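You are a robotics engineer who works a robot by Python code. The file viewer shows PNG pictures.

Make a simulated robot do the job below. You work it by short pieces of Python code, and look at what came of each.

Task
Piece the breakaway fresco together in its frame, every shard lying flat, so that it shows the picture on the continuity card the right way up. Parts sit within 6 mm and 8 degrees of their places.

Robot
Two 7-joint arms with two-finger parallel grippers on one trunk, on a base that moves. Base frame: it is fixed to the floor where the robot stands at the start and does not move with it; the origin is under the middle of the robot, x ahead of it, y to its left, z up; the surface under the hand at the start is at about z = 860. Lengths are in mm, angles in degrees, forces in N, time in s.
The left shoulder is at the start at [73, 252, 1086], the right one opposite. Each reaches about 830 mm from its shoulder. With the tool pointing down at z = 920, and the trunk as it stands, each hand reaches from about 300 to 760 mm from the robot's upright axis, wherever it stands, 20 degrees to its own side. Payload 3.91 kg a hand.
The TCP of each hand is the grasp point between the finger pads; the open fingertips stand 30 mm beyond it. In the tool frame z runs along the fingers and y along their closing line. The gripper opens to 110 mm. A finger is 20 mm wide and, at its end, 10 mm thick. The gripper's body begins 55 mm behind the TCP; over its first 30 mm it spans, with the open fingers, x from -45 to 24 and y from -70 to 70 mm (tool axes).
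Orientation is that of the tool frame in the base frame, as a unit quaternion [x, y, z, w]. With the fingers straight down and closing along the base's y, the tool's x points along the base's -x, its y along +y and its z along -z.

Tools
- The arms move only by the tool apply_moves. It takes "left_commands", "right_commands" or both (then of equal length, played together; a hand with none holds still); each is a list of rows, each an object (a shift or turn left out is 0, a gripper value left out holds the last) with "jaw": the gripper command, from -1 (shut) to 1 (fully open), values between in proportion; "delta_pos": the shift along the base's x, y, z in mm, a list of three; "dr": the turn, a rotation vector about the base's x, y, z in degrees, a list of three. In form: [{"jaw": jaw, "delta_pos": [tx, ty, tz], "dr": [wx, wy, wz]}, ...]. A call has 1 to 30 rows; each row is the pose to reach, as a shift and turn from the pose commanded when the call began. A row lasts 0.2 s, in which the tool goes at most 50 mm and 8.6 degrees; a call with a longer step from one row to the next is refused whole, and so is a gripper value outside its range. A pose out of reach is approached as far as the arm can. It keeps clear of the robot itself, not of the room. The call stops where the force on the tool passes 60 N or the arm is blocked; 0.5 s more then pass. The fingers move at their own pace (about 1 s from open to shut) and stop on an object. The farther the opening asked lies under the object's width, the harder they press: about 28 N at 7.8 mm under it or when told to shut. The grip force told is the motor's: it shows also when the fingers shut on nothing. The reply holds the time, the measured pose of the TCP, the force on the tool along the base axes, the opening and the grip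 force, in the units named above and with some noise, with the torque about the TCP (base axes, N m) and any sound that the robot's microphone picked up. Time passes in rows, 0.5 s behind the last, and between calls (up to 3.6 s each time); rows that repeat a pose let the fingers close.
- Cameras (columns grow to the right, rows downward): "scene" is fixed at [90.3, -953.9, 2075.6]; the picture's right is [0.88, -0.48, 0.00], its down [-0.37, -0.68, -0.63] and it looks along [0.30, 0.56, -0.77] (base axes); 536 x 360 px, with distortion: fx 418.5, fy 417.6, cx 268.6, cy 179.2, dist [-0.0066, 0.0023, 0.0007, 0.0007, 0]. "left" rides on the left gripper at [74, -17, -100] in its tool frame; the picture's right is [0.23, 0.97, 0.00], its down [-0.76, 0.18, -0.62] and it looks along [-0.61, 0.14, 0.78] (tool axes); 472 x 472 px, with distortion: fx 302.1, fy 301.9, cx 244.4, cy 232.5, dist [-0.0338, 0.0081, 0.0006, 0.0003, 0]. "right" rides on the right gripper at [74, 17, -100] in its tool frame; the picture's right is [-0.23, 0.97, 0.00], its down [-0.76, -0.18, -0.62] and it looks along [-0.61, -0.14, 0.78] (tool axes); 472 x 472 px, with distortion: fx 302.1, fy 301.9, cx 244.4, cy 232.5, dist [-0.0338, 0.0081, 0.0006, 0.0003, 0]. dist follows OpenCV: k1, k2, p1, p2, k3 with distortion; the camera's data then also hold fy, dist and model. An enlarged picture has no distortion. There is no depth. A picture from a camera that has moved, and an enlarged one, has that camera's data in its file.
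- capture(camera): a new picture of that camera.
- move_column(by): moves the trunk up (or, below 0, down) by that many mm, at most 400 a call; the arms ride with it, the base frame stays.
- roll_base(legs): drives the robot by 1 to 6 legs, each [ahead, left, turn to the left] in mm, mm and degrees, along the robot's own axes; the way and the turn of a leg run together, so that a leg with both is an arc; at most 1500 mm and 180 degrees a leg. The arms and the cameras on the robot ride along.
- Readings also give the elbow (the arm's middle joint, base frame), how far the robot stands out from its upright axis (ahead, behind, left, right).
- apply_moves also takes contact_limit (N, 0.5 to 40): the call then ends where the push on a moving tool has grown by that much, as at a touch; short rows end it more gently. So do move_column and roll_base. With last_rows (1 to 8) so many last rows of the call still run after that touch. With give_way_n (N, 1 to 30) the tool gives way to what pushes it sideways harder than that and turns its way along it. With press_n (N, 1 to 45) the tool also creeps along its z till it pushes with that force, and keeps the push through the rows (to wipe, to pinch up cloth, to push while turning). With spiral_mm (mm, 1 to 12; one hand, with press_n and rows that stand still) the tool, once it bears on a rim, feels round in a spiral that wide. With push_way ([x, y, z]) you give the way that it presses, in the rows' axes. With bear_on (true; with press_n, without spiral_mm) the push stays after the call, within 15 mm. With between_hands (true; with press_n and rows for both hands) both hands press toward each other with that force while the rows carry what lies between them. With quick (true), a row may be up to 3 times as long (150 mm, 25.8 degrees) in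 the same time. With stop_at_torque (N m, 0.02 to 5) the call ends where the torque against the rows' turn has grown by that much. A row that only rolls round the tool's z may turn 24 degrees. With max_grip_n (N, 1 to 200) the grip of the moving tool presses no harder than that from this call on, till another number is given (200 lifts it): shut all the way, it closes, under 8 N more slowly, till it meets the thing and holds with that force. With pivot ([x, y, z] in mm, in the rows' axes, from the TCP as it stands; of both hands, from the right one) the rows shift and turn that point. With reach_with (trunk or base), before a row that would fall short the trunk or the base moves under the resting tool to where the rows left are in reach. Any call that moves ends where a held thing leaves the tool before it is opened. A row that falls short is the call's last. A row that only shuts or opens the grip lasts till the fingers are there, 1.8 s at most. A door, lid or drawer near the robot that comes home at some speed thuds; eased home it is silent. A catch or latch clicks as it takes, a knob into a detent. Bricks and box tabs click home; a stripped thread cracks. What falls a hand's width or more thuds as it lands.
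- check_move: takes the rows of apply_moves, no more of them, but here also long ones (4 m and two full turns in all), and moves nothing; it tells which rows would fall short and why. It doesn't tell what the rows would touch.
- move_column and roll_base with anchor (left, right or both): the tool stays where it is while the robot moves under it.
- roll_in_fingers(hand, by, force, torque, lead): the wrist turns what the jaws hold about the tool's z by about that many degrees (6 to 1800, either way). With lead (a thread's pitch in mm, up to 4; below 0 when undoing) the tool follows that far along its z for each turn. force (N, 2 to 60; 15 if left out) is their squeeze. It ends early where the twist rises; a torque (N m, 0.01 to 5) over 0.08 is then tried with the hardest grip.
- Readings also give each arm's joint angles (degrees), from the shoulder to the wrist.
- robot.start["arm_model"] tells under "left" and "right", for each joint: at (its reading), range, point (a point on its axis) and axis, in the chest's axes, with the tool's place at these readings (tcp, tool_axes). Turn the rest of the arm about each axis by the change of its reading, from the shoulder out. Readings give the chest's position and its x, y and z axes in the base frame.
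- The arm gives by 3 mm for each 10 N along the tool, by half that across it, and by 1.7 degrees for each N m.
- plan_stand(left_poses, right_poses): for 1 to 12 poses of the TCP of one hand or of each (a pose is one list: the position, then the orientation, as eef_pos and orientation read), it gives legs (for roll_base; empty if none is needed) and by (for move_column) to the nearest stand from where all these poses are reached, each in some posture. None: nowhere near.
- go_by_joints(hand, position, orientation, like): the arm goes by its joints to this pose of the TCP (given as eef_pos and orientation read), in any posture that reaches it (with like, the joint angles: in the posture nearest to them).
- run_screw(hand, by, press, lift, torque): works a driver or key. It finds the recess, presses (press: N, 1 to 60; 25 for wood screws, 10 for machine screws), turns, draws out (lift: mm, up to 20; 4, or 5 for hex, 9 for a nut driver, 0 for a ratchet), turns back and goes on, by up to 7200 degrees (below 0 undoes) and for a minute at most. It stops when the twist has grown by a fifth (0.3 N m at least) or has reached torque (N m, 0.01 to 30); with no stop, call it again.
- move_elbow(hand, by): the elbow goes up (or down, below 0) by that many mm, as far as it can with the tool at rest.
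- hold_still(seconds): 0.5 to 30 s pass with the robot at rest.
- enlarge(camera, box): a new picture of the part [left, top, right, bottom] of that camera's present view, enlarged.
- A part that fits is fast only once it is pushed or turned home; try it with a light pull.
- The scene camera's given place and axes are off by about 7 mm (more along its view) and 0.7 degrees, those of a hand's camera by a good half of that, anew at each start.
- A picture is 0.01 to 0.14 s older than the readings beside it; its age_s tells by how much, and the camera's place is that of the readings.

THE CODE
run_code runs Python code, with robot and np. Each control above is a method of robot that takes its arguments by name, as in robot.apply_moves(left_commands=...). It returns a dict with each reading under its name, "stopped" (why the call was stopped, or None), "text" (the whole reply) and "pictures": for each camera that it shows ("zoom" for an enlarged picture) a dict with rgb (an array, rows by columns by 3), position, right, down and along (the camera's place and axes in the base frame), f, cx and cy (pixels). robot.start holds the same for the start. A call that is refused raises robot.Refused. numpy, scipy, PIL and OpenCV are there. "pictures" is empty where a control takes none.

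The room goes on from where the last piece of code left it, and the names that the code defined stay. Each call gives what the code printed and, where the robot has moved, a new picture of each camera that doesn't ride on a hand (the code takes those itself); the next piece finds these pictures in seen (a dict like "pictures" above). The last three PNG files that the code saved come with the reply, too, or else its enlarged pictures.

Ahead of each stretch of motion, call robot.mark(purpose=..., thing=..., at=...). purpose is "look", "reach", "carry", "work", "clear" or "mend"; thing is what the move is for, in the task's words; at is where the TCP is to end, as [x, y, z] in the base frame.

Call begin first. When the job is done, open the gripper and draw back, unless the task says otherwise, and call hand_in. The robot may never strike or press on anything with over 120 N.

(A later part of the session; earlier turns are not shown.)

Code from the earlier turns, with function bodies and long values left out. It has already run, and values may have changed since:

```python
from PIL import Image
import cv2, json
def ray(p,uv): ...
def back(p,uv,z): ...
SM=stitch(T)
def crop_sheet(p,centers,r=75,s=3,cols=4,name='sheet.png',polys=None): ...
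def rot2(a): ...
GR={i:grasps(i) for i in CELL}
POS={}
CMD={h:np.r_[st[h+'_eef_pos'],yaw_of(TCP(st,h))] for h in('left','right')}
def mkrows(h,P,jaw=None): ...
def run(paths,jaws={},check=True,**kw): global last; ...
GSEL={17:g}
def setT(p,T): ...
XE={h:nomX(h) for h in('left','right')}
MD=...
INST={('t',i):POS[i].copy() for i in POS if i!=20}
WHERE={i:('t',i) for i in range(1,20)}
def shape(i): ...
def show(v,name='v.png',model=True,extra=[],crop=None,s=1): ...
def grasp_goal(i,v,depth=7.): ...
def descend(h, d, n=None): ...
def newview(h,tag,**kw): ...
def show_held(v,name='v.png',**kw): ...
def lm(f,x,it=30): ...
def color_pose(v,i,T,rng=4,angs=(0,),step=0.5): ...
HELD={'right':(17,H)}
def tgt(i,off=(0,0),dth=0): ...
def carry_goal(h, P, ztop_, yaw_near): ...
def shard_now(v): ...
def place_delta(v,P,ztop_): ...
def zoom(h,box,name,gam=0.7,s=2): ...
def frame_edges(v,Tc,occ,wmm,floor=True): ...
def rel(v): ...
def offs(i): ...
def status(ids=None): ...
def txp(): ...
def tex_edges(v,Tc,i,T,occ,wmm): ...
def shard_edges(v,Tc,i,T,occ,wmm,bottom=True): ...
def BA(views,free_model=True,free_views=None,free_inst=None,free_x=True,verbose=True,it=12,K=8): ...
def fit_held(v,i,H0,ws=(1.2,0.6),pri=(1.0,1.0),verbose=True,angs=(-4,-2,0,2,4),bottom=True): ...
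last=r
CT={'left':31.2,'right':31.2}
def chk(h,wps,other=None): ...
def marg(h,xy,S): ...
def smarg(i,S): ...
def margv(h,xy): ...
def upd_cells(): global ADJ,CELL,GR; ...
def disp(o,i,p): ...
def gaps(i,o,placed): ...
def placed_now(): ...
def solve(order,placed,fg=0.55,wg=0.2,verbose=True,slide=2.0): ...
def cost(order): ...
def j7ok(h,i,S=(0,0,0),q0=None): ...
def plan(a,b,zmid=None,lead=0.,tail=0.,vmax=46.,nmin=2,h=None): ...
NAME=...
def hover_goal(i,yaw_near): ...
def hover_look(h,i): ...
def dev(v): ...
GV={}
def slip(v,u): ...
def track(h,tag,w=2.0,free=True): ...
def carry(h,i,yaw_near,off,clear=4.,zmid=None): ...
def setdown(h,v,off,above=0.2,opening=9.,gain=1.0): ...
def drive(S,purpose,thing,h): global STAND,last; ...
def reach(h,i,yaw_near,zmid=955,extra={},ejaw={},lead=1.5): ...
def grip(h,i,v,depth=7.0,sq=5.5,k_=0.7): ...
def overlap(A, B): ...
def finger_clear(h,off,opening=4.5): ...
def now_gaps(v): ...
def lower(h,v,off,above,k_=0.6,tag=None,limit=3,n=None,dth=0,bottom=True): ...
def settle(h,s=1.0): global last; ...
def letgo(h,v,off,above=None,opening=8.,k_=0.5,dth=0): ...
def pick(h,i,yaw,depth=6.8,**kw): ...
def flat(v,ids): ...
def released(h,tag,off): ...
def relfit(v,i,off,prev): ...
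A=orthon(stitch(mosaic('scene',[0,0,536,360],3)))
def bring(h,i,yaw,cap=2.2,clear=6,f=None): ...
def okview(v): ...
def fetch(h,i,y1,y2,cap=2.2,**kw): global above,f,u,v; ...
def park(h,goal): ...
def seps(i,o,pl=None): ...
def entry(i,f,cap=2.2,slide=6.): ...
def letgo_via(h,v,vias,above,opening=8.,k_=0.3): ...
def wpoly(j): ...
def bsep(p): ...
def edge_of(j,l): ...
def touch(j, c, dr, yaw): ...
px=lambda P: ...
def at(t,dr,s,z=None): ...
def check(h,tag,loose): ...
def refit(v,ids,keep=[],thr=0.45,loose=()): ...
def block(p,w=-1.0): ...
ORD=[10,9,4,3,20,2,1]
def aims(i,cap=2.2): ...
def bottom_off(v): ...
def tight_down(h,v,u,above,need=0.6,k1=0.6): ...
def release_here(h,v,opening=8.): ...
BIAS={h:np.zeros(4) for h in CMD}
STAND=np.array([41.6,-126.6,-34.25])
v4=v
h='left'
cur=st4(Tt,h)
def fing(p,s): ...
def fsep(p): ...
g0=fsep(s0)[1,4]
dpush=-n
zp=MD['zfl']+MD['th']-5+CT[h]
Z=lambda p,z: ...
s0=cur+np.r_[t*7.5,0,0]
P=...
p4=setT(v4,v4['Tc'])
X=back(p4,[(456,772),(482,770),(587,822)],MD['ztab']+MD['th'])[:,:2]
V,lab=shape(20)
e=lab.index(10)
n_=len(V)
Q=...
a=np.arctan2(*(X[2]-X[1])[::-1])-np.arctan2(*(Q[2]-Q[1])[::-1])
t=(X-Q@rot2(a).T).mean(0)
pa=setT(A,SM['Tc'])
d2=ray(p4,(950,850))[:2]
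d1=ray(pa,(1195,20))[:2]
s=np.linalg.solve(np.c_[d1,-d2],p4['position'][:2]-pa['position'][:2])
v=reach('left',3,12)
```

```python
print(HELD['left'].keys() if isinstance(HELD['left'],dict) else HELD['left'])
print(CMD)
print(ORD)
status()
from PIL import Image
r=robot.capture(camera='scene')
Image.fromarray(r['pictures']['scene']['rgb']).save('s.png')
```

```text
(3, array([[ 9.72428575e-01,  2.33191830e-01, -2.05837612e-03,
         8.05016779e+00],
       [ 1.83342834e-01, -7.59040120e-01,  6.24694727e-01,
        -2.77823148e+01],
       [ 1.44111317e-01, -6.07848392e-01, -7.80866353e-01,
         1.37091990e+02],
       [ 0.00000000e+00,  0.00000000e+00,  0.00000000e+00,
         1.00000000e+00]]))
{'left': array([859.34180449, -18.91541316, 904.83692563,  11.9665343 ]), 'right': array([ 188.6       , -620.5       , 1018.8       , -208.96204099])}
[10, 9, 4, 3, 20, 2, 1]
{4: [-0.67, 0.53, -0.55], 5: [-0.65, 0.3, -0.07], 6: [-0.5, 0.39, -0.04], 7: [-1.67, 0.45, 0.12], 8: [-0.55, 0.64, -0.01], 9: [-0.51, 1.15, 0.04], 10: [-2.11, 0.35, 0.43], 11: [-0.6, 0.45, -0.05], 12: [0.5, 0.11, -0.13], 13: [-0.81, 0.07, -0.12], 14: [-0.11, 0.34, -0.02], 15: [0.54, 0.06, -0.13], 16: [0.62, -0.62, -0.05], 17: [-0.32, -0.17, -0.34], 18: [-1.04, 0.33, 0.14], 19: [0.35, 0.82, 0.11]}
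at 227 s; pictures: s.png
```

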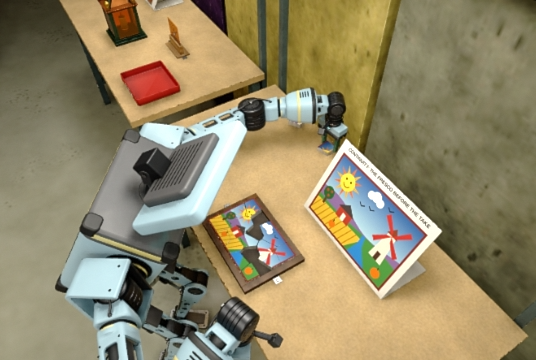

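```python
Image.fromarray(robot.capture(camera='left')['pictures']['left']['rgb']).save('s.png')
```

```text
at 227 s; pictures: s.png
```

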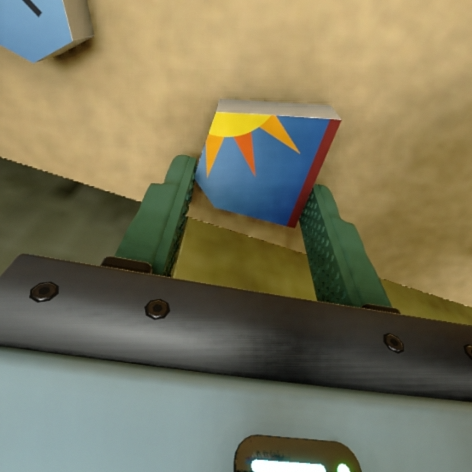

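```python
v,f,u,above=bring('left',3,-87)
if v: show_held(v,'b.png',s=0.6);print(seps(3,bottom_off(v)))
```

```text
3:1.47 20:1.40 2:1.31 1:1.12
final [0.48 0.67] {'T': [0.3, 0.3], 4: [0.92, 1.42], 10: [3.69, 3.44], 16: [2.32, 2.36]} entry [-0.7  -0.08] 1.45
fingers {(-1, 10): np.float64(-10.4)} depth 6.62 above 7.7
rows 16
left t 230.5 stop None pose [ 445.1  -218.8   937.8   -86.84] err [ 0.01  0.6  -0.51 -0.15] tilt [0.07 0.25] w 54.1 gf 16.4 F [-0.5, 0.2, -0.8] q [116, 42, -79, 128, 93, -99, 34]
    left joints allow a turn about the tool's z of: [200.0, -140.0]
n 366 bad 1 med 0.68 0.23 cost 255 over3 [ 0.06 -0.07  0.05  0.04 -0.32  0.41] 366 1
sd [0.02 0.02 0.01 0.05 0.05 0.04] slip 0.3
shard 3 offset [-0.92  0.63] turn -0.2 above floor 24.94 tilt [ 0.17 -0.01] tool-cmd [-0.31  0.62 -0.93 -0.2 ]
bottom offset [-0.98  0.63 -0.2 ] gaps {'T': [1.86, 1.66], 4: [0.81, 1.12], 10: [2.31, 1.95], 16: [2.23, 2.11]}
{4: 0.81, 10: 1.95, 16: 2.11, 'T': 1.68}
at 231 s; pictures: scene, b.png
```

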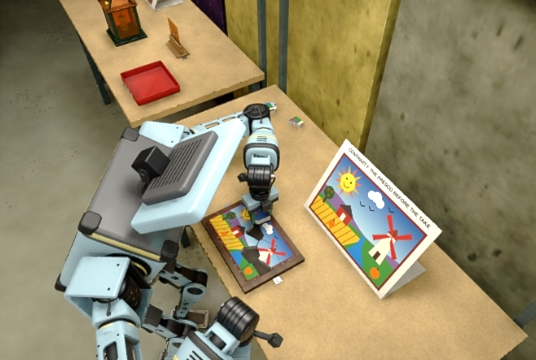

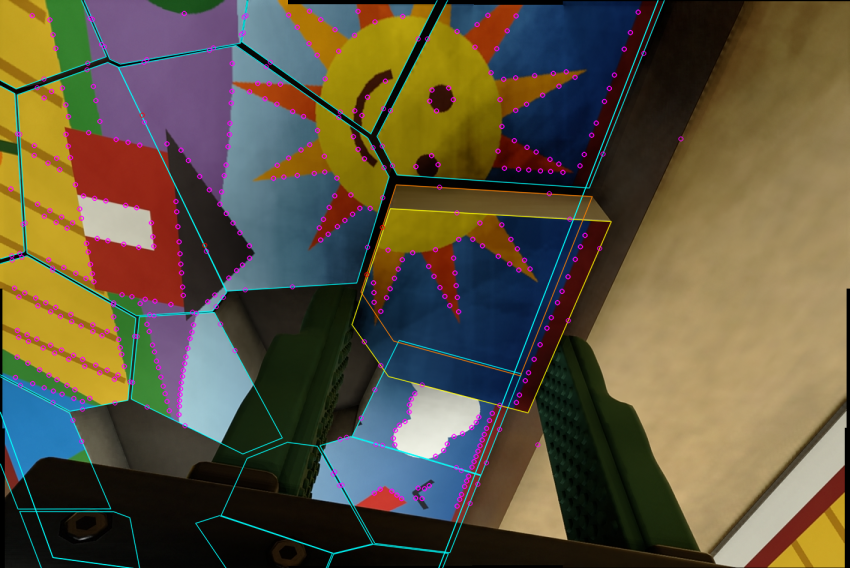

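```python
u=np.array([-0.6,-0.1])
v=tight_down('left',v,u,above)
if v: show_held(v,'b.png',s=0.6);print(seps(3,bottom_off(v)))
```

```text
delta [-0.03 -0.58 -3.81  0.14]
left t 231.4 stop None pose [ 446.2  -218.7   933.4   -86.76] err [ 1.15  1.28 -1.1  -0.21] tilt [0.07 0.25] w 54.1 gf 16.0 F [-0.2, 0.1, -0.1] q [116, 42, -79, 128, 92, -98, 34]
    left joints allow a turn about the tool's z of: [200.0, -140.0]
n 347 bad 1 med 0.72 0.25 cost 261 low3 [ 0.03 -0.1   0.07 -0.44 -0.56 -0.15] 347 1
sd [0.02 0.02 0.01 0.05 0.05 0.04] slip 0.33
shard 3 offset [-0.06  0.18] turn -0.14 above floor 21.1 tilt [0.14 0.01] tool-cmd [ 0.61  0.81 -0.95 -0.28]
bottom offset [-0.1   0.18 -0.14] gaps {'T': [0.95, 0.81], 4: [1.38, 1.75], 10: [3.22, 2.89], 16: [1.82, 1.75]}
room {4: 1.38, 10: 2.89, 16: 1.75, 'T': 0.84}
delta [ -0.41  -0.14 -13.44   0.07]
left t 232.9 stop None pose [ 444.2  -218.5   921.1   -86.92] err [-0.44  1.62  0.04 -0.44] tilt [-0.    0.16] w 54.1 gf 16.1 F [-1.1, -0.4, -1.2] q [114, 42, -80, 129, 90, -98, 34]
    left joints allow a turn about the tool's z of: [200.0, -130.0]
n 329 bad 3 med 0.75 0.26 cost 267 low3 [-0.07  0.   -0.09  0.02  0.81  0.09] 329 3
sd [0.02 0.02 0.01 0.05 0.05 0.04] slip 0.28
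shard 3 offset [-0.67  0.96] turn -0.14 above floor 8.56 tilt [ 0.13 -0.01] tool-cmd [ 0.37  1.69 -0.06 -0.35]
bottom offset [-0.71  0.96 -0.14] gaps {'T': [1.56, 1.41], 4: [0.5, 0.87], 10: [2.51, 2.18], 16: [2.56, 2.49]}
{4: 0.5, 10: 2.18, 16: 2.48, 'T': 1.44}
at 233 s; pictures: scene, b.png
```

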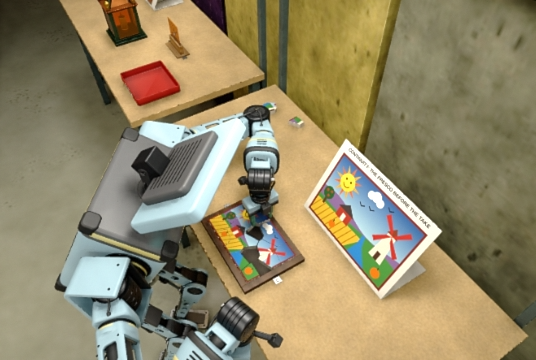

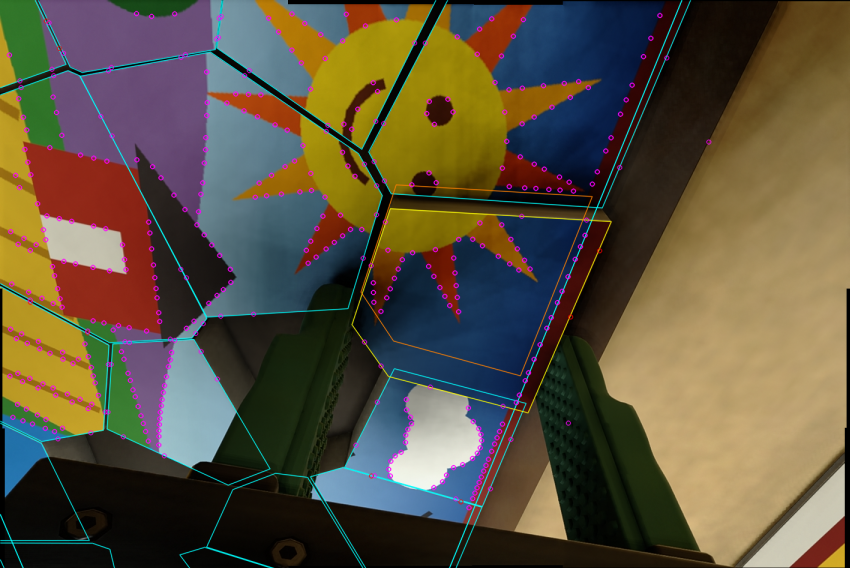

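```python
for o in ([-0.7,0.96,-0.14],[0,0.8,-0.14],[0.4,0.7,-0.14]):
    pl=placed_now();pl[3]=np.array(o);print(o);R,_=solve(ORD,pl,fg=0.4,wg=0.3,slide=3)
show_held(v,'b.png',s=0.3)
```

```text
[-0.7, 0.96, -0.14]
20:1.07 2:1.31 1:1.12
[0, 0.8, -0.14]
20:1.26 2:1.31 1:1.12
[0.4, 0.7, -0.14]
20:1.37 2:1.31 1:1.12
at 233 s; pictures: b.png
```

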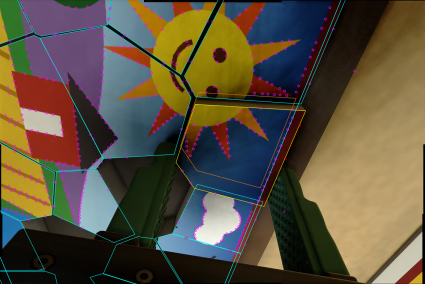

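```python
w=letgo('left',v,np.array([0.35,0.6]),above+0.3,k_=0.2)
if w: show(w,'b.png',s=0.6);flat(w,[3]);status();R,_=solve(ORD,placed_now(),fg=0.4,wg=0.3,slide=3)
```

```text
delta [ 1.06 -0.05 -0.39  0.09]
left t 234.2 stop None pose [ 447.  -217.3  919.2  -86.6] err [ 1.3   2.87 -1.47 -0.2 ] tilt [0.16 0.17] w 62.2 gf 0.0 F [-0.4, -0.6, -0.2] q [114, 42, -80, 129, 90, -98, 34]
    left joints allow a turn about the tool's z of: [200.0, -130.0]
n 376 bad 4 med 0.81 0.27 cost 336 rel3 [ 0.05 -0.02 -0.06 -1.12 -0.81 -0.66] 376 4
dev [ 0.55  1.7  -0.82 -0.15]
3 [-0.04  1.75 -0.24] colour 0.151 gaps {'T': [0.94, 0.69], 4: [-0.1, 0.18], 10: [3.09, 2.71], 16: [3.43, 3.27]}
3 n 53 tilt [0.04 0.06] turn -0.01 shift [ 0.03 -0.07 -0.18] res 0.35
3 n 53 tilt [0.04 0.06] turn -0.01 shift [ 0.03 -0.07 -0.18] res 0.35
{3: [-0.04, 1.75, -0.24], 4: [-0.67, 0.53, -0.55], 5: [-0.65, 0.3, -0.07], 6: [-0.5, 0.39, -0.04], 7: [-1.67, 0.45, 0.12], 8: [-0.55, 0.64, -0.01], 9: [-0.51, 1.15, 0.04], 10: [-2.11, 0.35, 0.43], 11: [-0.6, 0.45, -0.05], 12: [0.5, 0.11, -0.13], 13: [-0.81, 0.07, -0.12], 14: [-0.11, 0.34, -0.02], 15: [0.54, 0.06, -0.13], 16: [0.62, -0.62, -0.05], 17: [-0.32, -0.17, -0.34], 18: [-1.04, 0.33, 0.14], 19: [0.35, 0.82, 0.11]}
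20:1.45 2:1.31 1:1.12
at 234 s; pictures: scene, b.png
```

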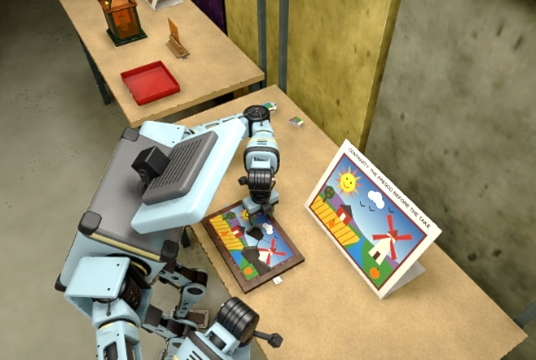

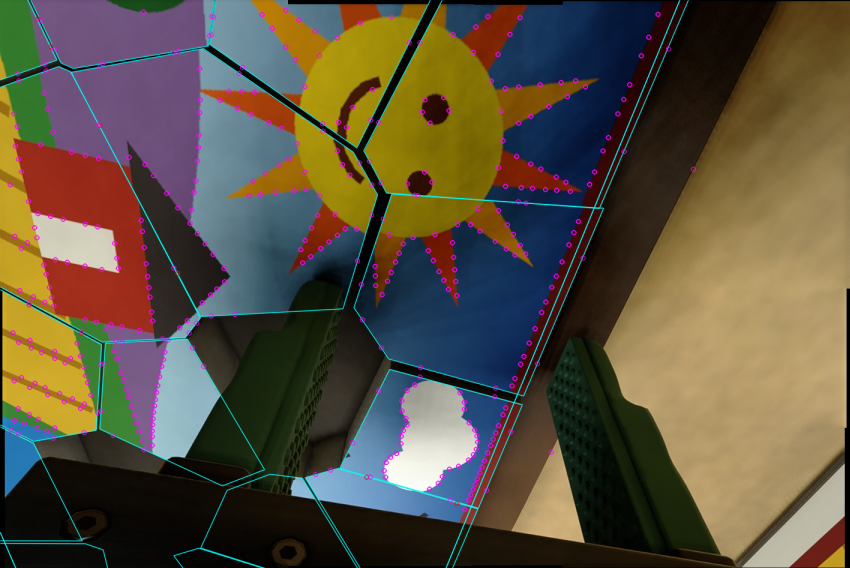

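```python
GSEL[20]=[g for g in GR[20] if g['edge']==16][0];print(GSEL[20])
goal=hover_goal(20,-97);print(goal)
def bowed(a,b,zmid,lead,tail,amp,peak=0.55,vmax=46):
    a=np.array(a,float);b=np.array(b,float)
    for vm in np.arange(vmax,20,-1.):
        P=plan(a,b,zmid=zmid,lead=lead,tail=tail,vmax=vm,h='left')
        u=np.clip((P[:,0]-a[0])/(b[0]-a[0]),0,1);P[:,1]+=amp*np.sin(np.pi*u**(np.log(.5)/np.log(peak)))
        if np.linalg.norm(np.diff(np.vstack([a,P])[:,:3],axis=0),axis=1).max()<=vmax+1: return P
P=bowed(CMD['left'],goal,960,1.5,0,55,0.55);print(P.round(0))
print(robot.check_move(left_commands=mkrows('left',P,None))['text'])
z=robot.enlarge(camera='scene',box=[215,90,395,230])['pictures']['zoom']['rgb'];Image.fromarray(z).resize((1080,840),Image.BICUBIC).save('s.png')
```

```text
{'sc': np.float64(5.0), 'edge': 16, 'kind': 'vert', 'phi': 0, 'mar': np.float64(7.2), 't': np.float64(4.0), 'tB': np.float64(5.8), 'w': np.float64(52.7), 'ang': np.float64(-12.155485081908228), 'p': array([18.26360793, 12.1810672 ])}
[ 815.42741165 -132.07434076  934.8655077   -96.58726253]
[[ 446. -220.  931.  -86.]
 [ 449. -219.  950.  -86.]
 [ 473. -205.  960.  -87.]
 [ 510. -183.  960.  -88.]
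 [ 547. -160.  960.  -89.]
 [ 584. -141.  960.  -90.]
 [ 621. -125.  960.  -91.]
 [ 658. -115.  960.  -92.]
 [ 695. -111.  960.  -93.]
 [ 732. -112.  960.  -94.]
 [ 769. -119.  958.  -95.]
 [ 803. -128.  943.  -96.]
 [ 815. -132.  935.  -97.]]
every row is in reach
at 234 s; pictures: scene, s.png
```

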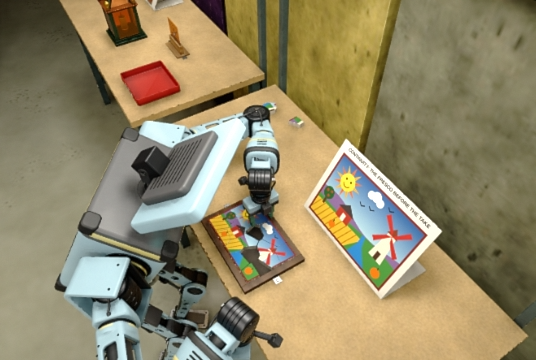

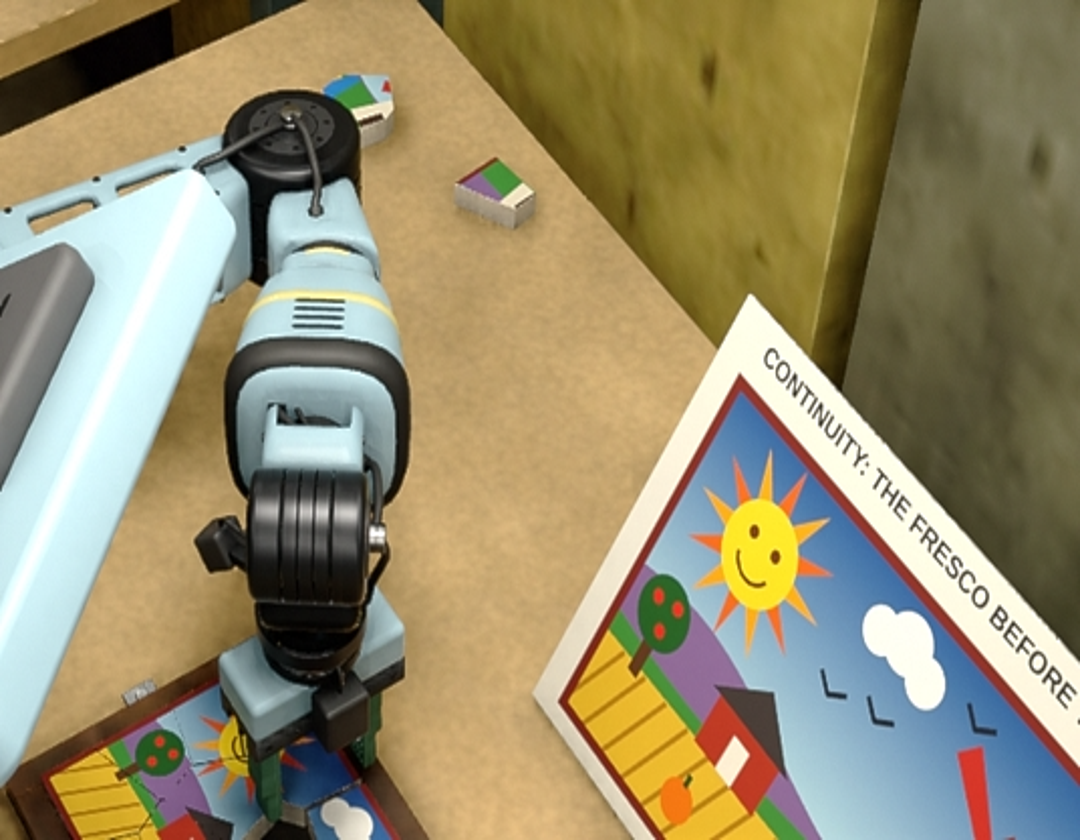

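```python
robot.mark(purpose='reach',thing=NAME[20],at=goal[:3].tolist())
w=GSEL[20]['w']+20
r=run({'left':P},{'left':[None,None]+[w]*(len(P)-2)})
v=hover_look('left',20);show(v,'b.png',s=0.6)
z=robot.enlarge(camera='scene',box=[270,80,420,200])['pictures']['zoom']['rgb'];Image.fromarray(z).resize((900,720),Image.BICUBIC).save('s.png')
```

```text
left t 237.5 stop None pose [ 815.3  -133.1   932.3   -96.65] err [-0.13 -1.03 -2.57 -0.06] tilt [-0.23  0.26] w 72.2 gf 0.0 F [0.2, 0.6, 0.1] q [119, 42, -79, 52, 83, -97, -52]
    left joints allow a turn about the tool's z of: [120.0, -220.0]
colour shift [-1.  -0.1] 0.06
n 13742 bad 52 med 0.55 0.19 cost 7196 {'g': '0.52±0.00', 'W': '279.32±0.14', 'H': '184.30±0.09', 'iw': '279.63±0.14', 'ih': '184.86±0.10', 'rim': '20.02±0.02', 'ztab': '860.05±0.26', 'th': '19.82±0.03', 'zrim': '879.26±0.25', 'zfl': '868.10±0.26', 'th_': '184.33±0.09', 'tw': '279.45±0.14', 'ox': '0.06±0.01', 'oy': '-0.07±0.01'} fr [ 383.69 -259.84] 3.12
XE [[-0.15, -0.13, -0.37, 73.42, -19.62, -99.77], [-0.2, -0.0, -0.32, 73.93, 14.33, -97.24]] fing 4.1

[-0.09 -0.01 -0.05  0.34  0.39 -0.07] 23 0
at 237 s; pictures: scene, b.png, s.png
```

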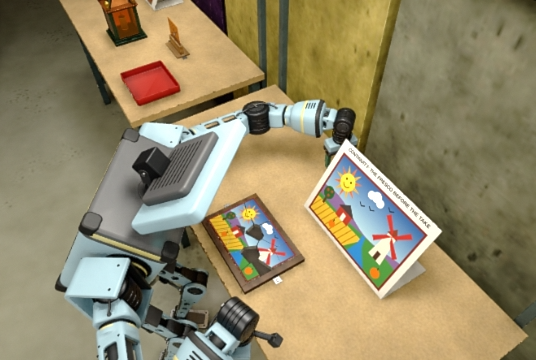

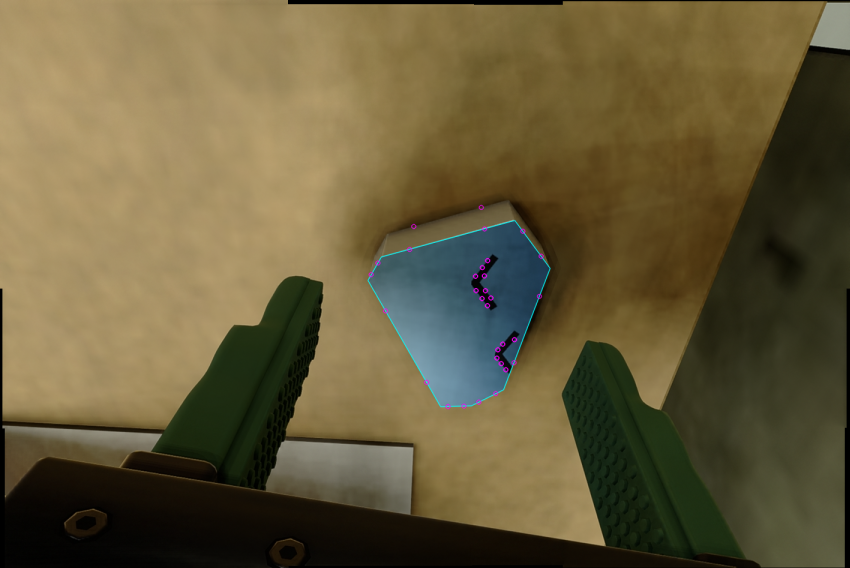

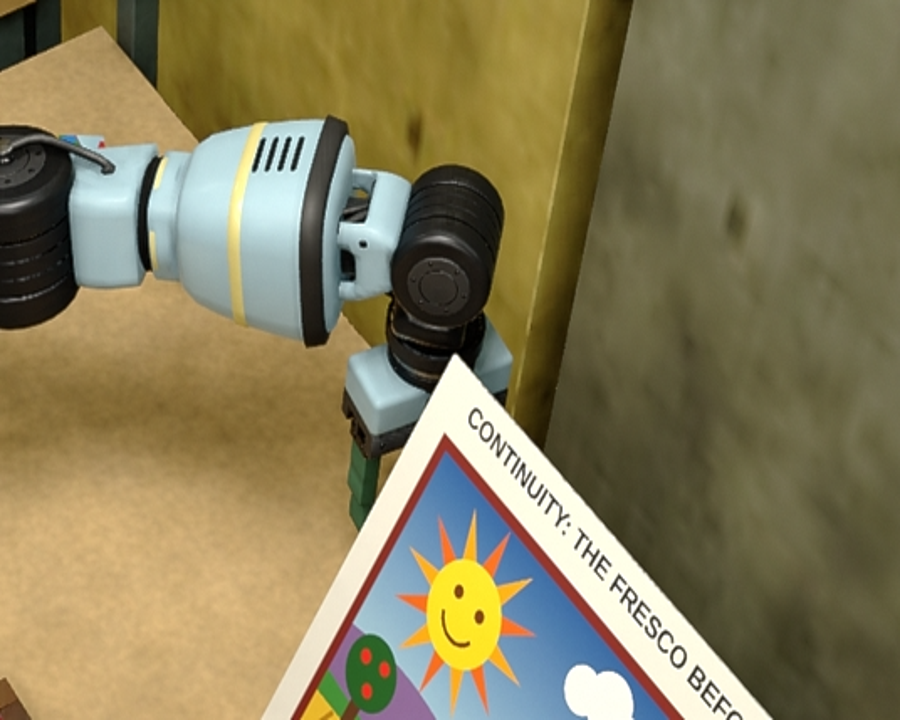

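```python
u=grip('left',20,v,6.8,k_=0.8)
if u: show_held(u,'b.png',crop=(300,200,1100,900),s=0.7)
```

```text
dev [ 0.3  -0.73 -2.49 -0.01] delta [ -0.55  -0.15 -29.45  -0.  ]
left t 239.3 stop None pose [ 815.2  -130.3   905.3   -96.49] err [ 0.32  1.93 -0.11  0.1 ] tilt [-0.14  0.33] w 51.8 gf 16.9 F [-0.6, 0.4, 0.6] q [116, 43, -79, 54, 82, -95, -52]
    left joints allow a turn about the tool's z of: [120.0, -220.0]
held 20 n 22 edge res [0.2 0.7 0.4 0.2 0.3 0.2 0.1] tex 0.46 change [ 0.06  0.17  0.06 -0.2   0.53  0.84] depth 5.4 xy [-5.57  5.02] tilt [ 0.29 -0.  ]
true depth 6.62 expected w 52.7 grasp pt in tool [-1.56 -0.09]
at 239 s; pictures: scene, b.png
```

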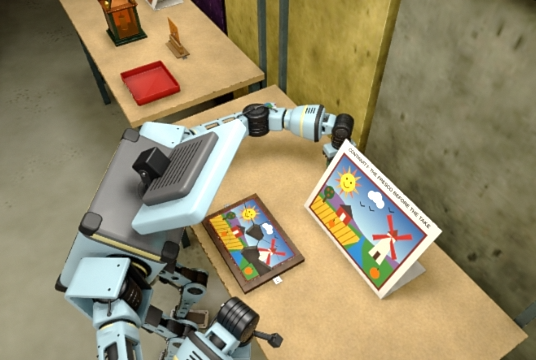

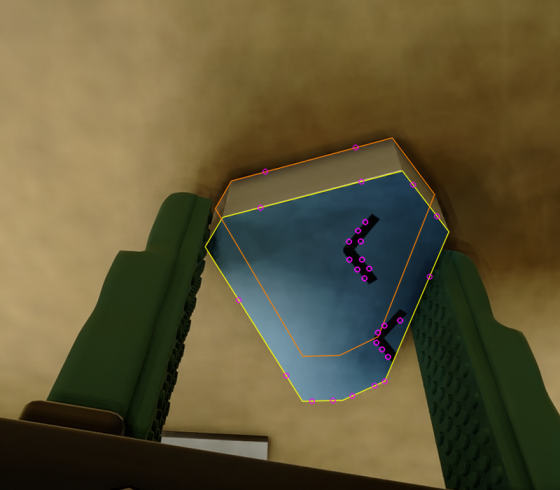

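```python
h='left';i=20
f,u=aims(i);fc={**finger_clear(h,u),**finger_clear(h,f)};dp=CT[h]-(XE[h]@HELD[h][1])[2,3];above=dp+1.1;print(fc,dp,above)
zt=MD['zfl']+2*MD['th']+6
goal=carry_goal(h,tgt(i,u),zt,-99);print(goal)
P=bowed(CMD[h],goal,955,1.5,1,62,0.48);print(P.round(0))
ok=(P[P[:,0]>600,1].min()>-135) and abs(goal[3]+99)<6
if ok:
    robot.mark(purpose='carry',thing=NAME[i],at=goal[:3].tolist())
    r=run({h:P})
    if r: v=track(h,'over20');now_gaps(v);show_held(v,'b.png',s=0.6);print(seps(20,bottom_off(v)))
else: show_held(GV[h],'b.png',s=0.3)
```

```text
20:1.45 2:1.31 1:1.12
final [0.28 0.48] {3: [1.64, 1.73], 10: [1.74, 1.45], 18: [2.12, 2.1], 9: [1.46, 1.45], 15: [1.47, 1.5], 12: [1.45, 1.48], 16: [1.61, 1.64]} entry [0.28 0.48] 1.44
{(1, 16): np.float64(-12.5), (-1, 9): np.float64(-9.8), (-1, 10): np.float64(-0.7), (-1, 18): np.float64(-14.3)} 6.6226308394903235 7.722630839490323
[ 401.85071948 -244.66677628  938.31978166  -98.90843822]
[[ 815. -132.  918.  -97.]
 [ 812. -131.  943.  -97.]
 [ 787. -125.  955.  -97.]
 [ 749. -118.  955.  -97.]
 [ 712. -114.  955.  -97.]
 [ 674. -114.  955.  -97.]
 [ 637. -119.  955.  -98.]
 [ 599. -130.  955.  -98.]
 [ 561. -144.  955.  -98.]
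 [ 524. -163.  955.  -98.]
 [ 486. -186.  955.  -98.]
 [ 449. -211.  954.  -99.]
 [ 414. -236.  948.  -99.]
 [ 402. -245.  941.  -99.]
 [ 402. -245.  938.  -99.]]
left t 242.7 stop None pose [ 401.   -243.7   936.9   -98.92] err [-0.85  0.97 -1.42 -0.01] tilt [-0.22  0.26] w 51.8 gf 16.9 F [-0.6, 0.8, 0.0] q [118, 33, -80, 129, 94, -98, 32]
    left joints allow a turn about the tool's z of: [200.0, -140.0]
n 437 bad 0 med 0.5 0.23 cost 255 over20 [-0.02  0.13 -0.03  0.36 -0.12  0.12] 437 0
sd [0.02 0.01 0.01 0.04 0.04 0.03] slip 0.31
shard 20 offset [-0.62  2.04] turn 0.02 above floor 24.23 tilt [ 0.23 -0.1 ] tool-cmd [-0.91  1.34 -1.54  0.02]
bottom offset [-0.7   2.08  0.02] gaps {3: [1.32, 1.42], 10: [-0.07, -0.35], 18: [0.46, 0.44], 9: [1.27, 1.28], 15: [3.13, 3.16], 12: [3.32, 3.36], 16: [2.9, 2.94]}
{3: 1.32, 9: 1.26, 10: -0.35, 12: 3.31, 15: 3.12, 16: 2.9, 18: 0.44}
at 243 s; pictures: scene, b.png
```

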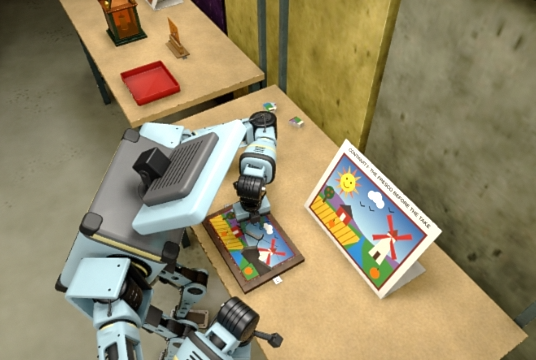

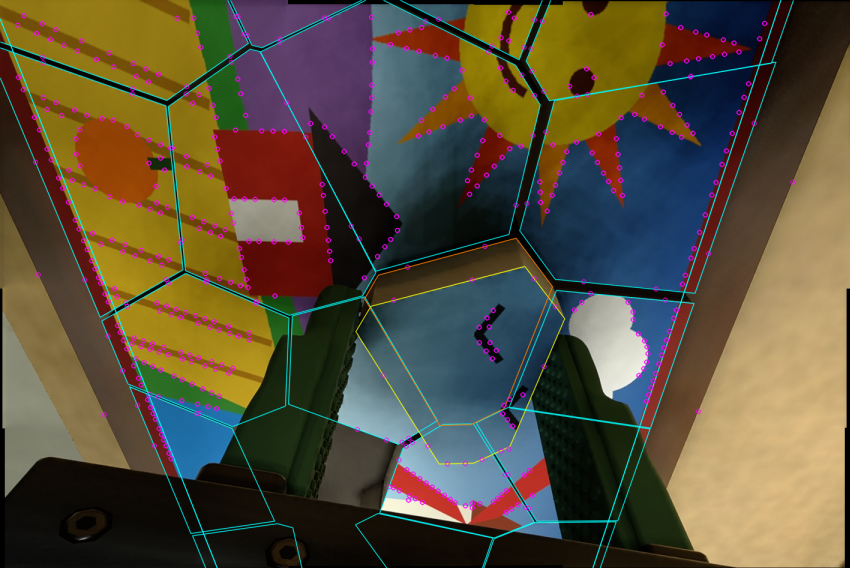

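```python
v=tight_down('left',v,u,above,need=0.7,k1=0.4)
if v: show_held(v,'b.png',s=0.6);print(seps(20,bottom_off(v)))
```

```text
delta [ 0.49 -1.16 -3.32  0.03]
left t 243.7 stop None pose [ 402.5  -243.5   934.5   -98.92] err [ 0.16  2.33 -0.49 -0.04] tilt [-0.22  0.26] w 51.8 gf 16.6 F [-0.1, -0.6, -0.6] q [118, 33, -80, 129, 94, -98, 31]
    left joints allow a turn about the tool's z of: [200.0, -140.0]
n 431 bad 0 med 0.51 0.22 cost 258 low20 [-0.07  0.1  -0.02  0.22 -0.04  0.36] 431 0
sd [0.02 0.01 0.01 0.04 0.04 0.03] slip 0.31
shard 20 offset [0.95 1.98] turn 0.01 above floor 21.59 tilt [ 0.18 -0.06] tool-cmd [ 0.15  2.55 -0.85 -0.02]
bottom offset [0.89 2.01 0.01] gaps {3: [0.17, 0.27], 10: [0.45, 0.16], 18: [1.86, 1.84], 9: [2.67, 2.67], 15: [2.96, 2.99], 12: [2.38, 2.41], 16: [1.34, 1.37]}
room {3: 0.17, 9: 2.66, 10: 0.18, 12: 2.37, 15: 2.96, 16: 1.33, 18: 1.84}
TOO TIGHT
{3: 0.17, 9: 2.66, 10: 0.18, 12: 2.37, 15: 2.96, 16: 1.33, 18: 1.84}
at 244 s; pictures: scene, b.png
```

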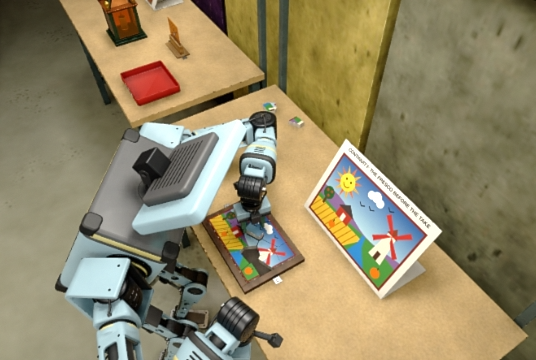

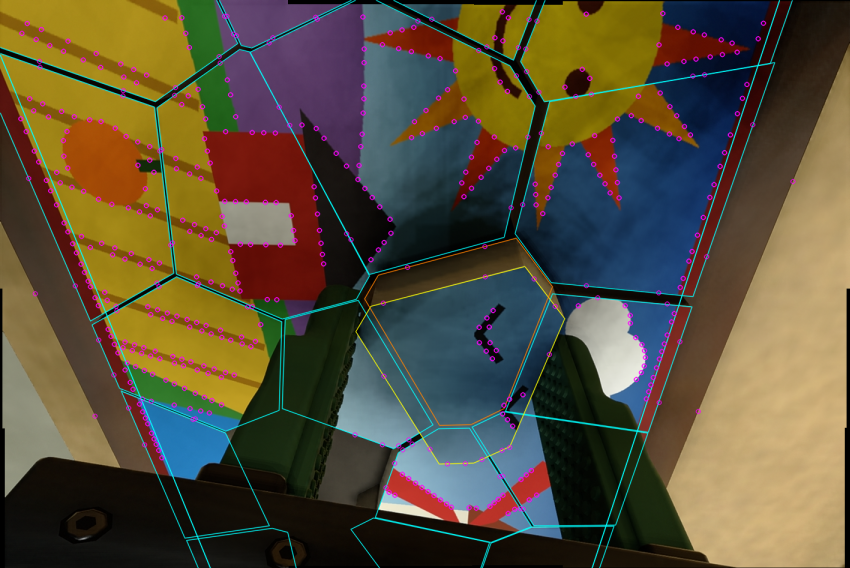

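```python
v=lower('left',v,u,17.5,k_=0.1,limit=3,n=5)
if v: show_held(v,'b.png',s=0.6);print(seps(20,bottom_off(v)))
```

```text
delta [-0.57 -1.34 -4.1  -0.  ]
left t 245.0 stop None pose [ 402.4  -245.6   929.6   -98.92] err [ 0.63  1.57 -1.3  -0.04] tilt [-0.22  0.26] w 51.8 gf 16.2 F [0.0, -0.5, -0.1] q [117, 33, -81, 129, 93, -98, 31]
    left joints allow a turn about the tool's z of: [200.0, -140.0]
n 413 bad 0 med 0.61 0.22 cost 264 low20 [-0.08  0.12 -0.01 -0.04  0.01  0.41] 413 0
sd [0.02 0.01 0.01 0.04 0.04 0.03] slip 0.34
shard 20 offset [ 0.73 -0.37] turn -0.01 above floor 16.64 tilt [ 0.17 -0.08] tool-cmd [ 0.63  1.52 -1.7  -0.03]
bottom offset [ 0.67 -0.34 -0.01] gaps {3: [1.88, 1.97], 10: [2.64, 2.34], 18: [2.88, 2.85], 9: [1.46, 1.44], 15: [0.64, 0.66], 12: [0.56, 0.59], 16: [1.06, 1.08]}
{3: 1.87, 9: 1.44, 10: 2.36, 12: 0.55, 15: 0.63, 16: 1.05, 18: 2.85}
at 245 s; pictures: scene, b.png
```

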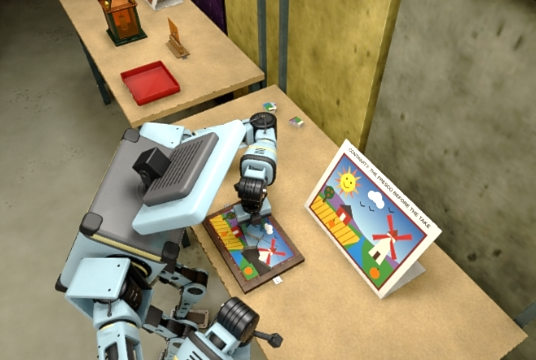

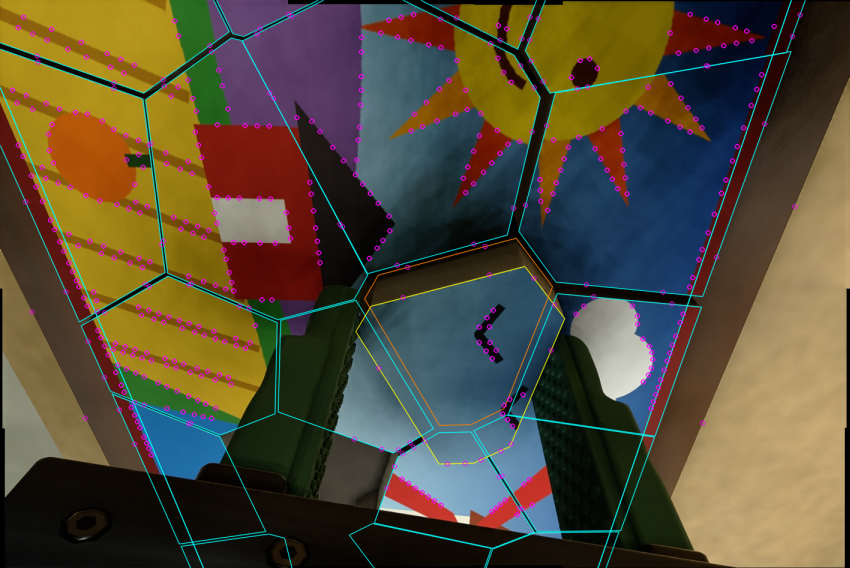

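```python
v=lower('left',v,u,above+0.3,k_=0.5,limit=3,n=4)
s=seps(20,bottom_off(v));print(s);hgt=shard_now(v)[1][2]-MD['zfl']-MD['th'];print(hgt)
if last['stopped'] is None and min(s.values())>0.35 and hgt<9.5:
    w=release_here('left',v)
    if w: show(w,'b.png',s=0.6);flat(w,[20]);status();R,_=solve(ORD,placed_now(),fg=0.4,wg=0.3,slide=3)
else: show_held(v,'b.png',s=0.6)
```

```text
delta [-0.38  1.36 -9.07  0.04]
left t 246.1 stop None pose [ 402.8  -244.1   920.2   -98.92] err [ 1.41  1.71 -1.62 -0.08] tilt [-0.22  0.26] w 51.8 gf 16.9 F [-0.3, 0.2, -0.4] q [116, 33, -81, 129, 92, -97, 31]
    left joints allow a turn about the tool's z of: [200.0, -140.0]
n 390 bad 2 med 0.58 0.22 cost 262 low20 [-0.08  0.1  -0.01 -0.06 -1.05  0.24] 390 2
sd [0.02 0.01 0.01 0.04 0.04 0.03] slip 0.28
shard 20 offset [0.17 1.31] turn 0.0 above floor 7.42 tilt [ 0.17 -0.06] tool-cmd [ 0.36  1.82 -1.86 -0.07]
bottom offset [0.12 1.34 0.  ] gaps {3: [1.2, 1.29], 10: [0.87, 0.58], 18: [1.54, 1.52], 9: [1.69, 1.68], 15: [2.34, 2.37], 12: [2.26, 2.29], 16: [1.95, 1.98]}
{3: 1.19, 9: 1.67, 10: 0.6, 12: 2.25, 15: 2.33, 16: 1.95, 18: 1.52}
7.41962841990204
left t 246.9 stop None pose [ 402.7  -244.1   920.3   -98.92] err [ 1.31  1.71 -1.52 -0.08] tilt [-0.22  0.26] w 60.1 gf 0.0 F [0.2, 0.0, 0.2] q [116, 33, -81, 129, 92, -97, 31]
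    left joints allow a turn about the tool's z of: [200.0, -140.0]
n 407 bad 0 med 0.57 0.24 cost 287 rel20 [-0.07  0.11 -0.01 -0.05 -1.01  0.27] 407 0
dev [ 0.3   1.82 -1.79 -0.07]
20 [0.41 0.23 0.09] colour 0.065 gaps {3: [1.7, 1.82], 10: [1.98, 1.75], 18: [2.35, 2.34], 9: [1.43, 1.51], 15: [1.21, 1.26], 12: [1.15, 1.21], 16: [1.4, 1.5]}
20 n 22 tilt [-0.15  0.08] turn -0.01 shift [-0.01  0.08  0.16] res 0.26
20 n 22 tilt [-0.15  0.08] turn -0.01 shift [-0.01  0.08  0.16] res 0.26
{3: [-0.0, 1.73, -0.27], 4: [-0.59, 0.54, -0.51], 5: [-0.63, 0.3, -0.06], 6: [-0.5, 0.39, -0.04], 7: [-1.63, 0.44, 0.15], 8: [-0.56, 0.64, -0.0], 9: [-0.5, 1.17, 0.01], 10: [-2.11, 0.33, 0.41], 11: [-0.59, 0.45, -0.04], 12: [0.52, 0.11, -0.14], 13: [-0.81, 0.06, -0.14], 14: [-0.1, 0.34, -0.02], 15: [0.55, 0.07, -0.14], 16: [0.63, -0.61, -0.03], 17: [-0.32, -0.17, -0.34], 18: [-1.04, 0.33, 0.14], 19: [0.36, 0.82, 0.11], 20: [0.41, 0.23, 0.09]}
2:1.31 1:1.12
at 247 s; pictures: scene, b.png
```

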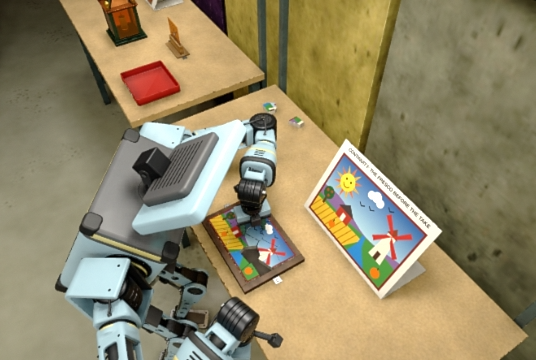

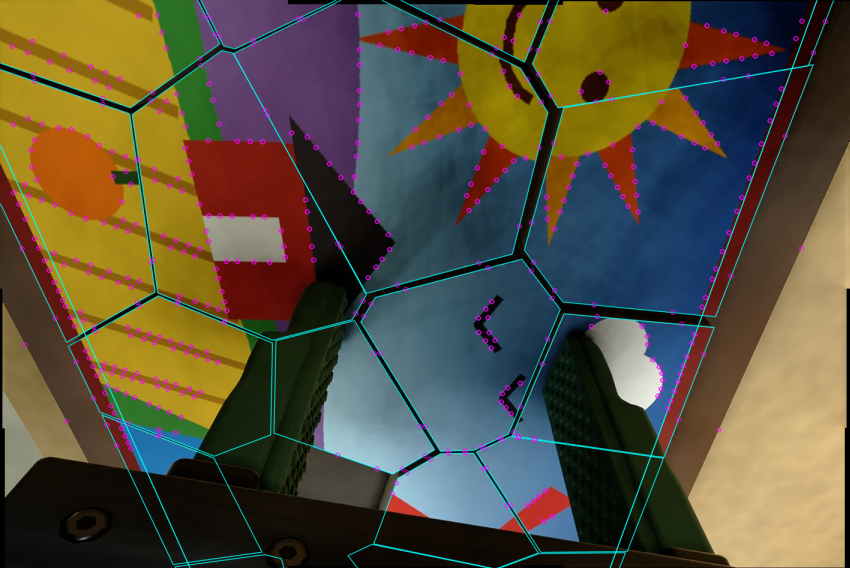

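```python
GSEL[2]=[g for g in GR[2] if g['edge']=='R'][0];print(GSEL[2]);print(hover_goal(2,10))
u=pick('left',2,10)
```

```text
{'sc': np.float64(4.8), 'edge': 'R', 'kind': 'vert', 'phi': 0, 'mar': np.float64(7.2), 't': np.float64(8.0), 'tB': np.float64(6.2), 'w': np.float64(52.4), 'ang': np.float64(-90.0), 'p': array([ -18.9293759 , -112.91125671])}
[812.77650512 170.41271851 934.87507336  10.31074335]
rows 16
left t 250.6 stop None pose [810.6  172.9  935.7   10.21] err [-2.18  2.49  0.82 -0.1 ] tilt [ 0.01 -0.11] w 72.9 gf 0.1 F [-0.3, 0.4, -0.9] q [118, 76, -79, 61, 85, -97, 29]
    left joints allow a turn about the tool's z of: [200.0, -140.0]
colour shift [0.5 0.1] 0.082
n 15871 bad 60 med 0.53 0.19 cost 8432 {'g': '0.52±0.00', 'W': '279.33±0.14', 'H': '184.28±0.09', 'iw': '279.64±0.14', 'ih': '184.88±0.09', 'rim': '20.02±0.02', 'ztab': '860.10±0.26', 'th': '19.82±0.03', 'zrim': '879.31±0.25', 'zfl': '868.14±0.25', 'th_': '184.33±0.09', 'tw': '279.46±0.14', 'ox': '0.06±0.01', 'oy': '-0.07±0.01'} fr [ 383.74 -259.83] 3.12
XE [[-0.14, -0.12, -0.36, 73.42, -19.65, -99.8], [-0.2, -0.0, -0.32, 73.95, 14.33, -97.27]] fing 4.1

[ 0.08 -0.17  0.17  0.55 -0.15  0.59] 51 1
dev [-2.69  2.24  0.23 -0.27] delta [ -0.06  -0.59 -29.86   0.17]
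left t 252.7 stop None pose [813.4 170.7 903.4  10.1] err [ 0.68  0.88 -1.62 -0.38] tilt [0.11 0.01] w 51.7 gf 16.7 F [0.8, -0.4, 0.8] q [114, 76, -80, 60, 86, -93, 29]
    left joints allow a turn about the tool's z of: [200.0, -140.0]
held 2 n 36 edge res [0.3 5.9 1.7 0.9 0.4] tex 0.12 change [-0.42 -0.24  0.24  0.23  0.1  -1.12] depth 5.65 xy [-7.45  2.06] tilt [-0.36 -0.43]
true depth 6.88 expected w 52.4 grasp pt in tool [ 0.53 -0.26]
at 253 s; pictures: scene, b.png
```

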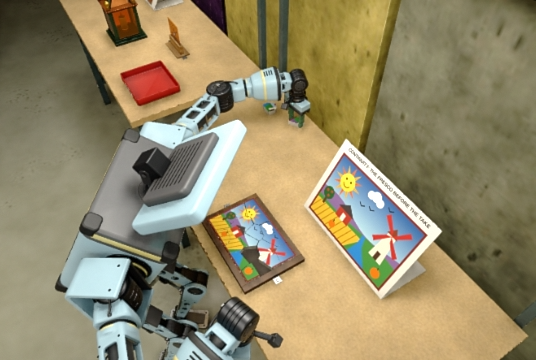

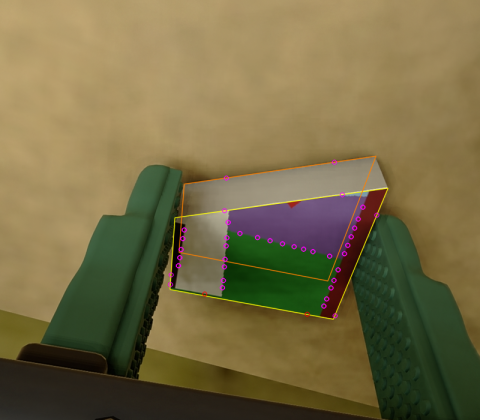

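```python
show_held(GV['left'],'b.png',crop=(540,430,1000,770),s=2.2)
im=GV['left']['rgb'][430:770,540:1000];Image.fromarray(cv2.resize(im,None,fx=2.2,fy=2.2,interpolation=cv2.INTER_CUBIC)).save('c.png')
print(shape(2)[0].round(1));print([(o.get('kind'),np.round(o['res'],1),o.get('bad')) for o in GV['left']['hobs'] if abs(o['res']).max()>1])
```

```text
[[  6.1  28.4]
 [-18.6  26.9]
 [-18.5 -24. ]
 [ 27.4 -24. ]]
[(None, array([-5.9, -1. ]), np.True_), (None, array([1.7, 0.3]), np.False_)]
at 253 s; pictures: b.png, c.png
```

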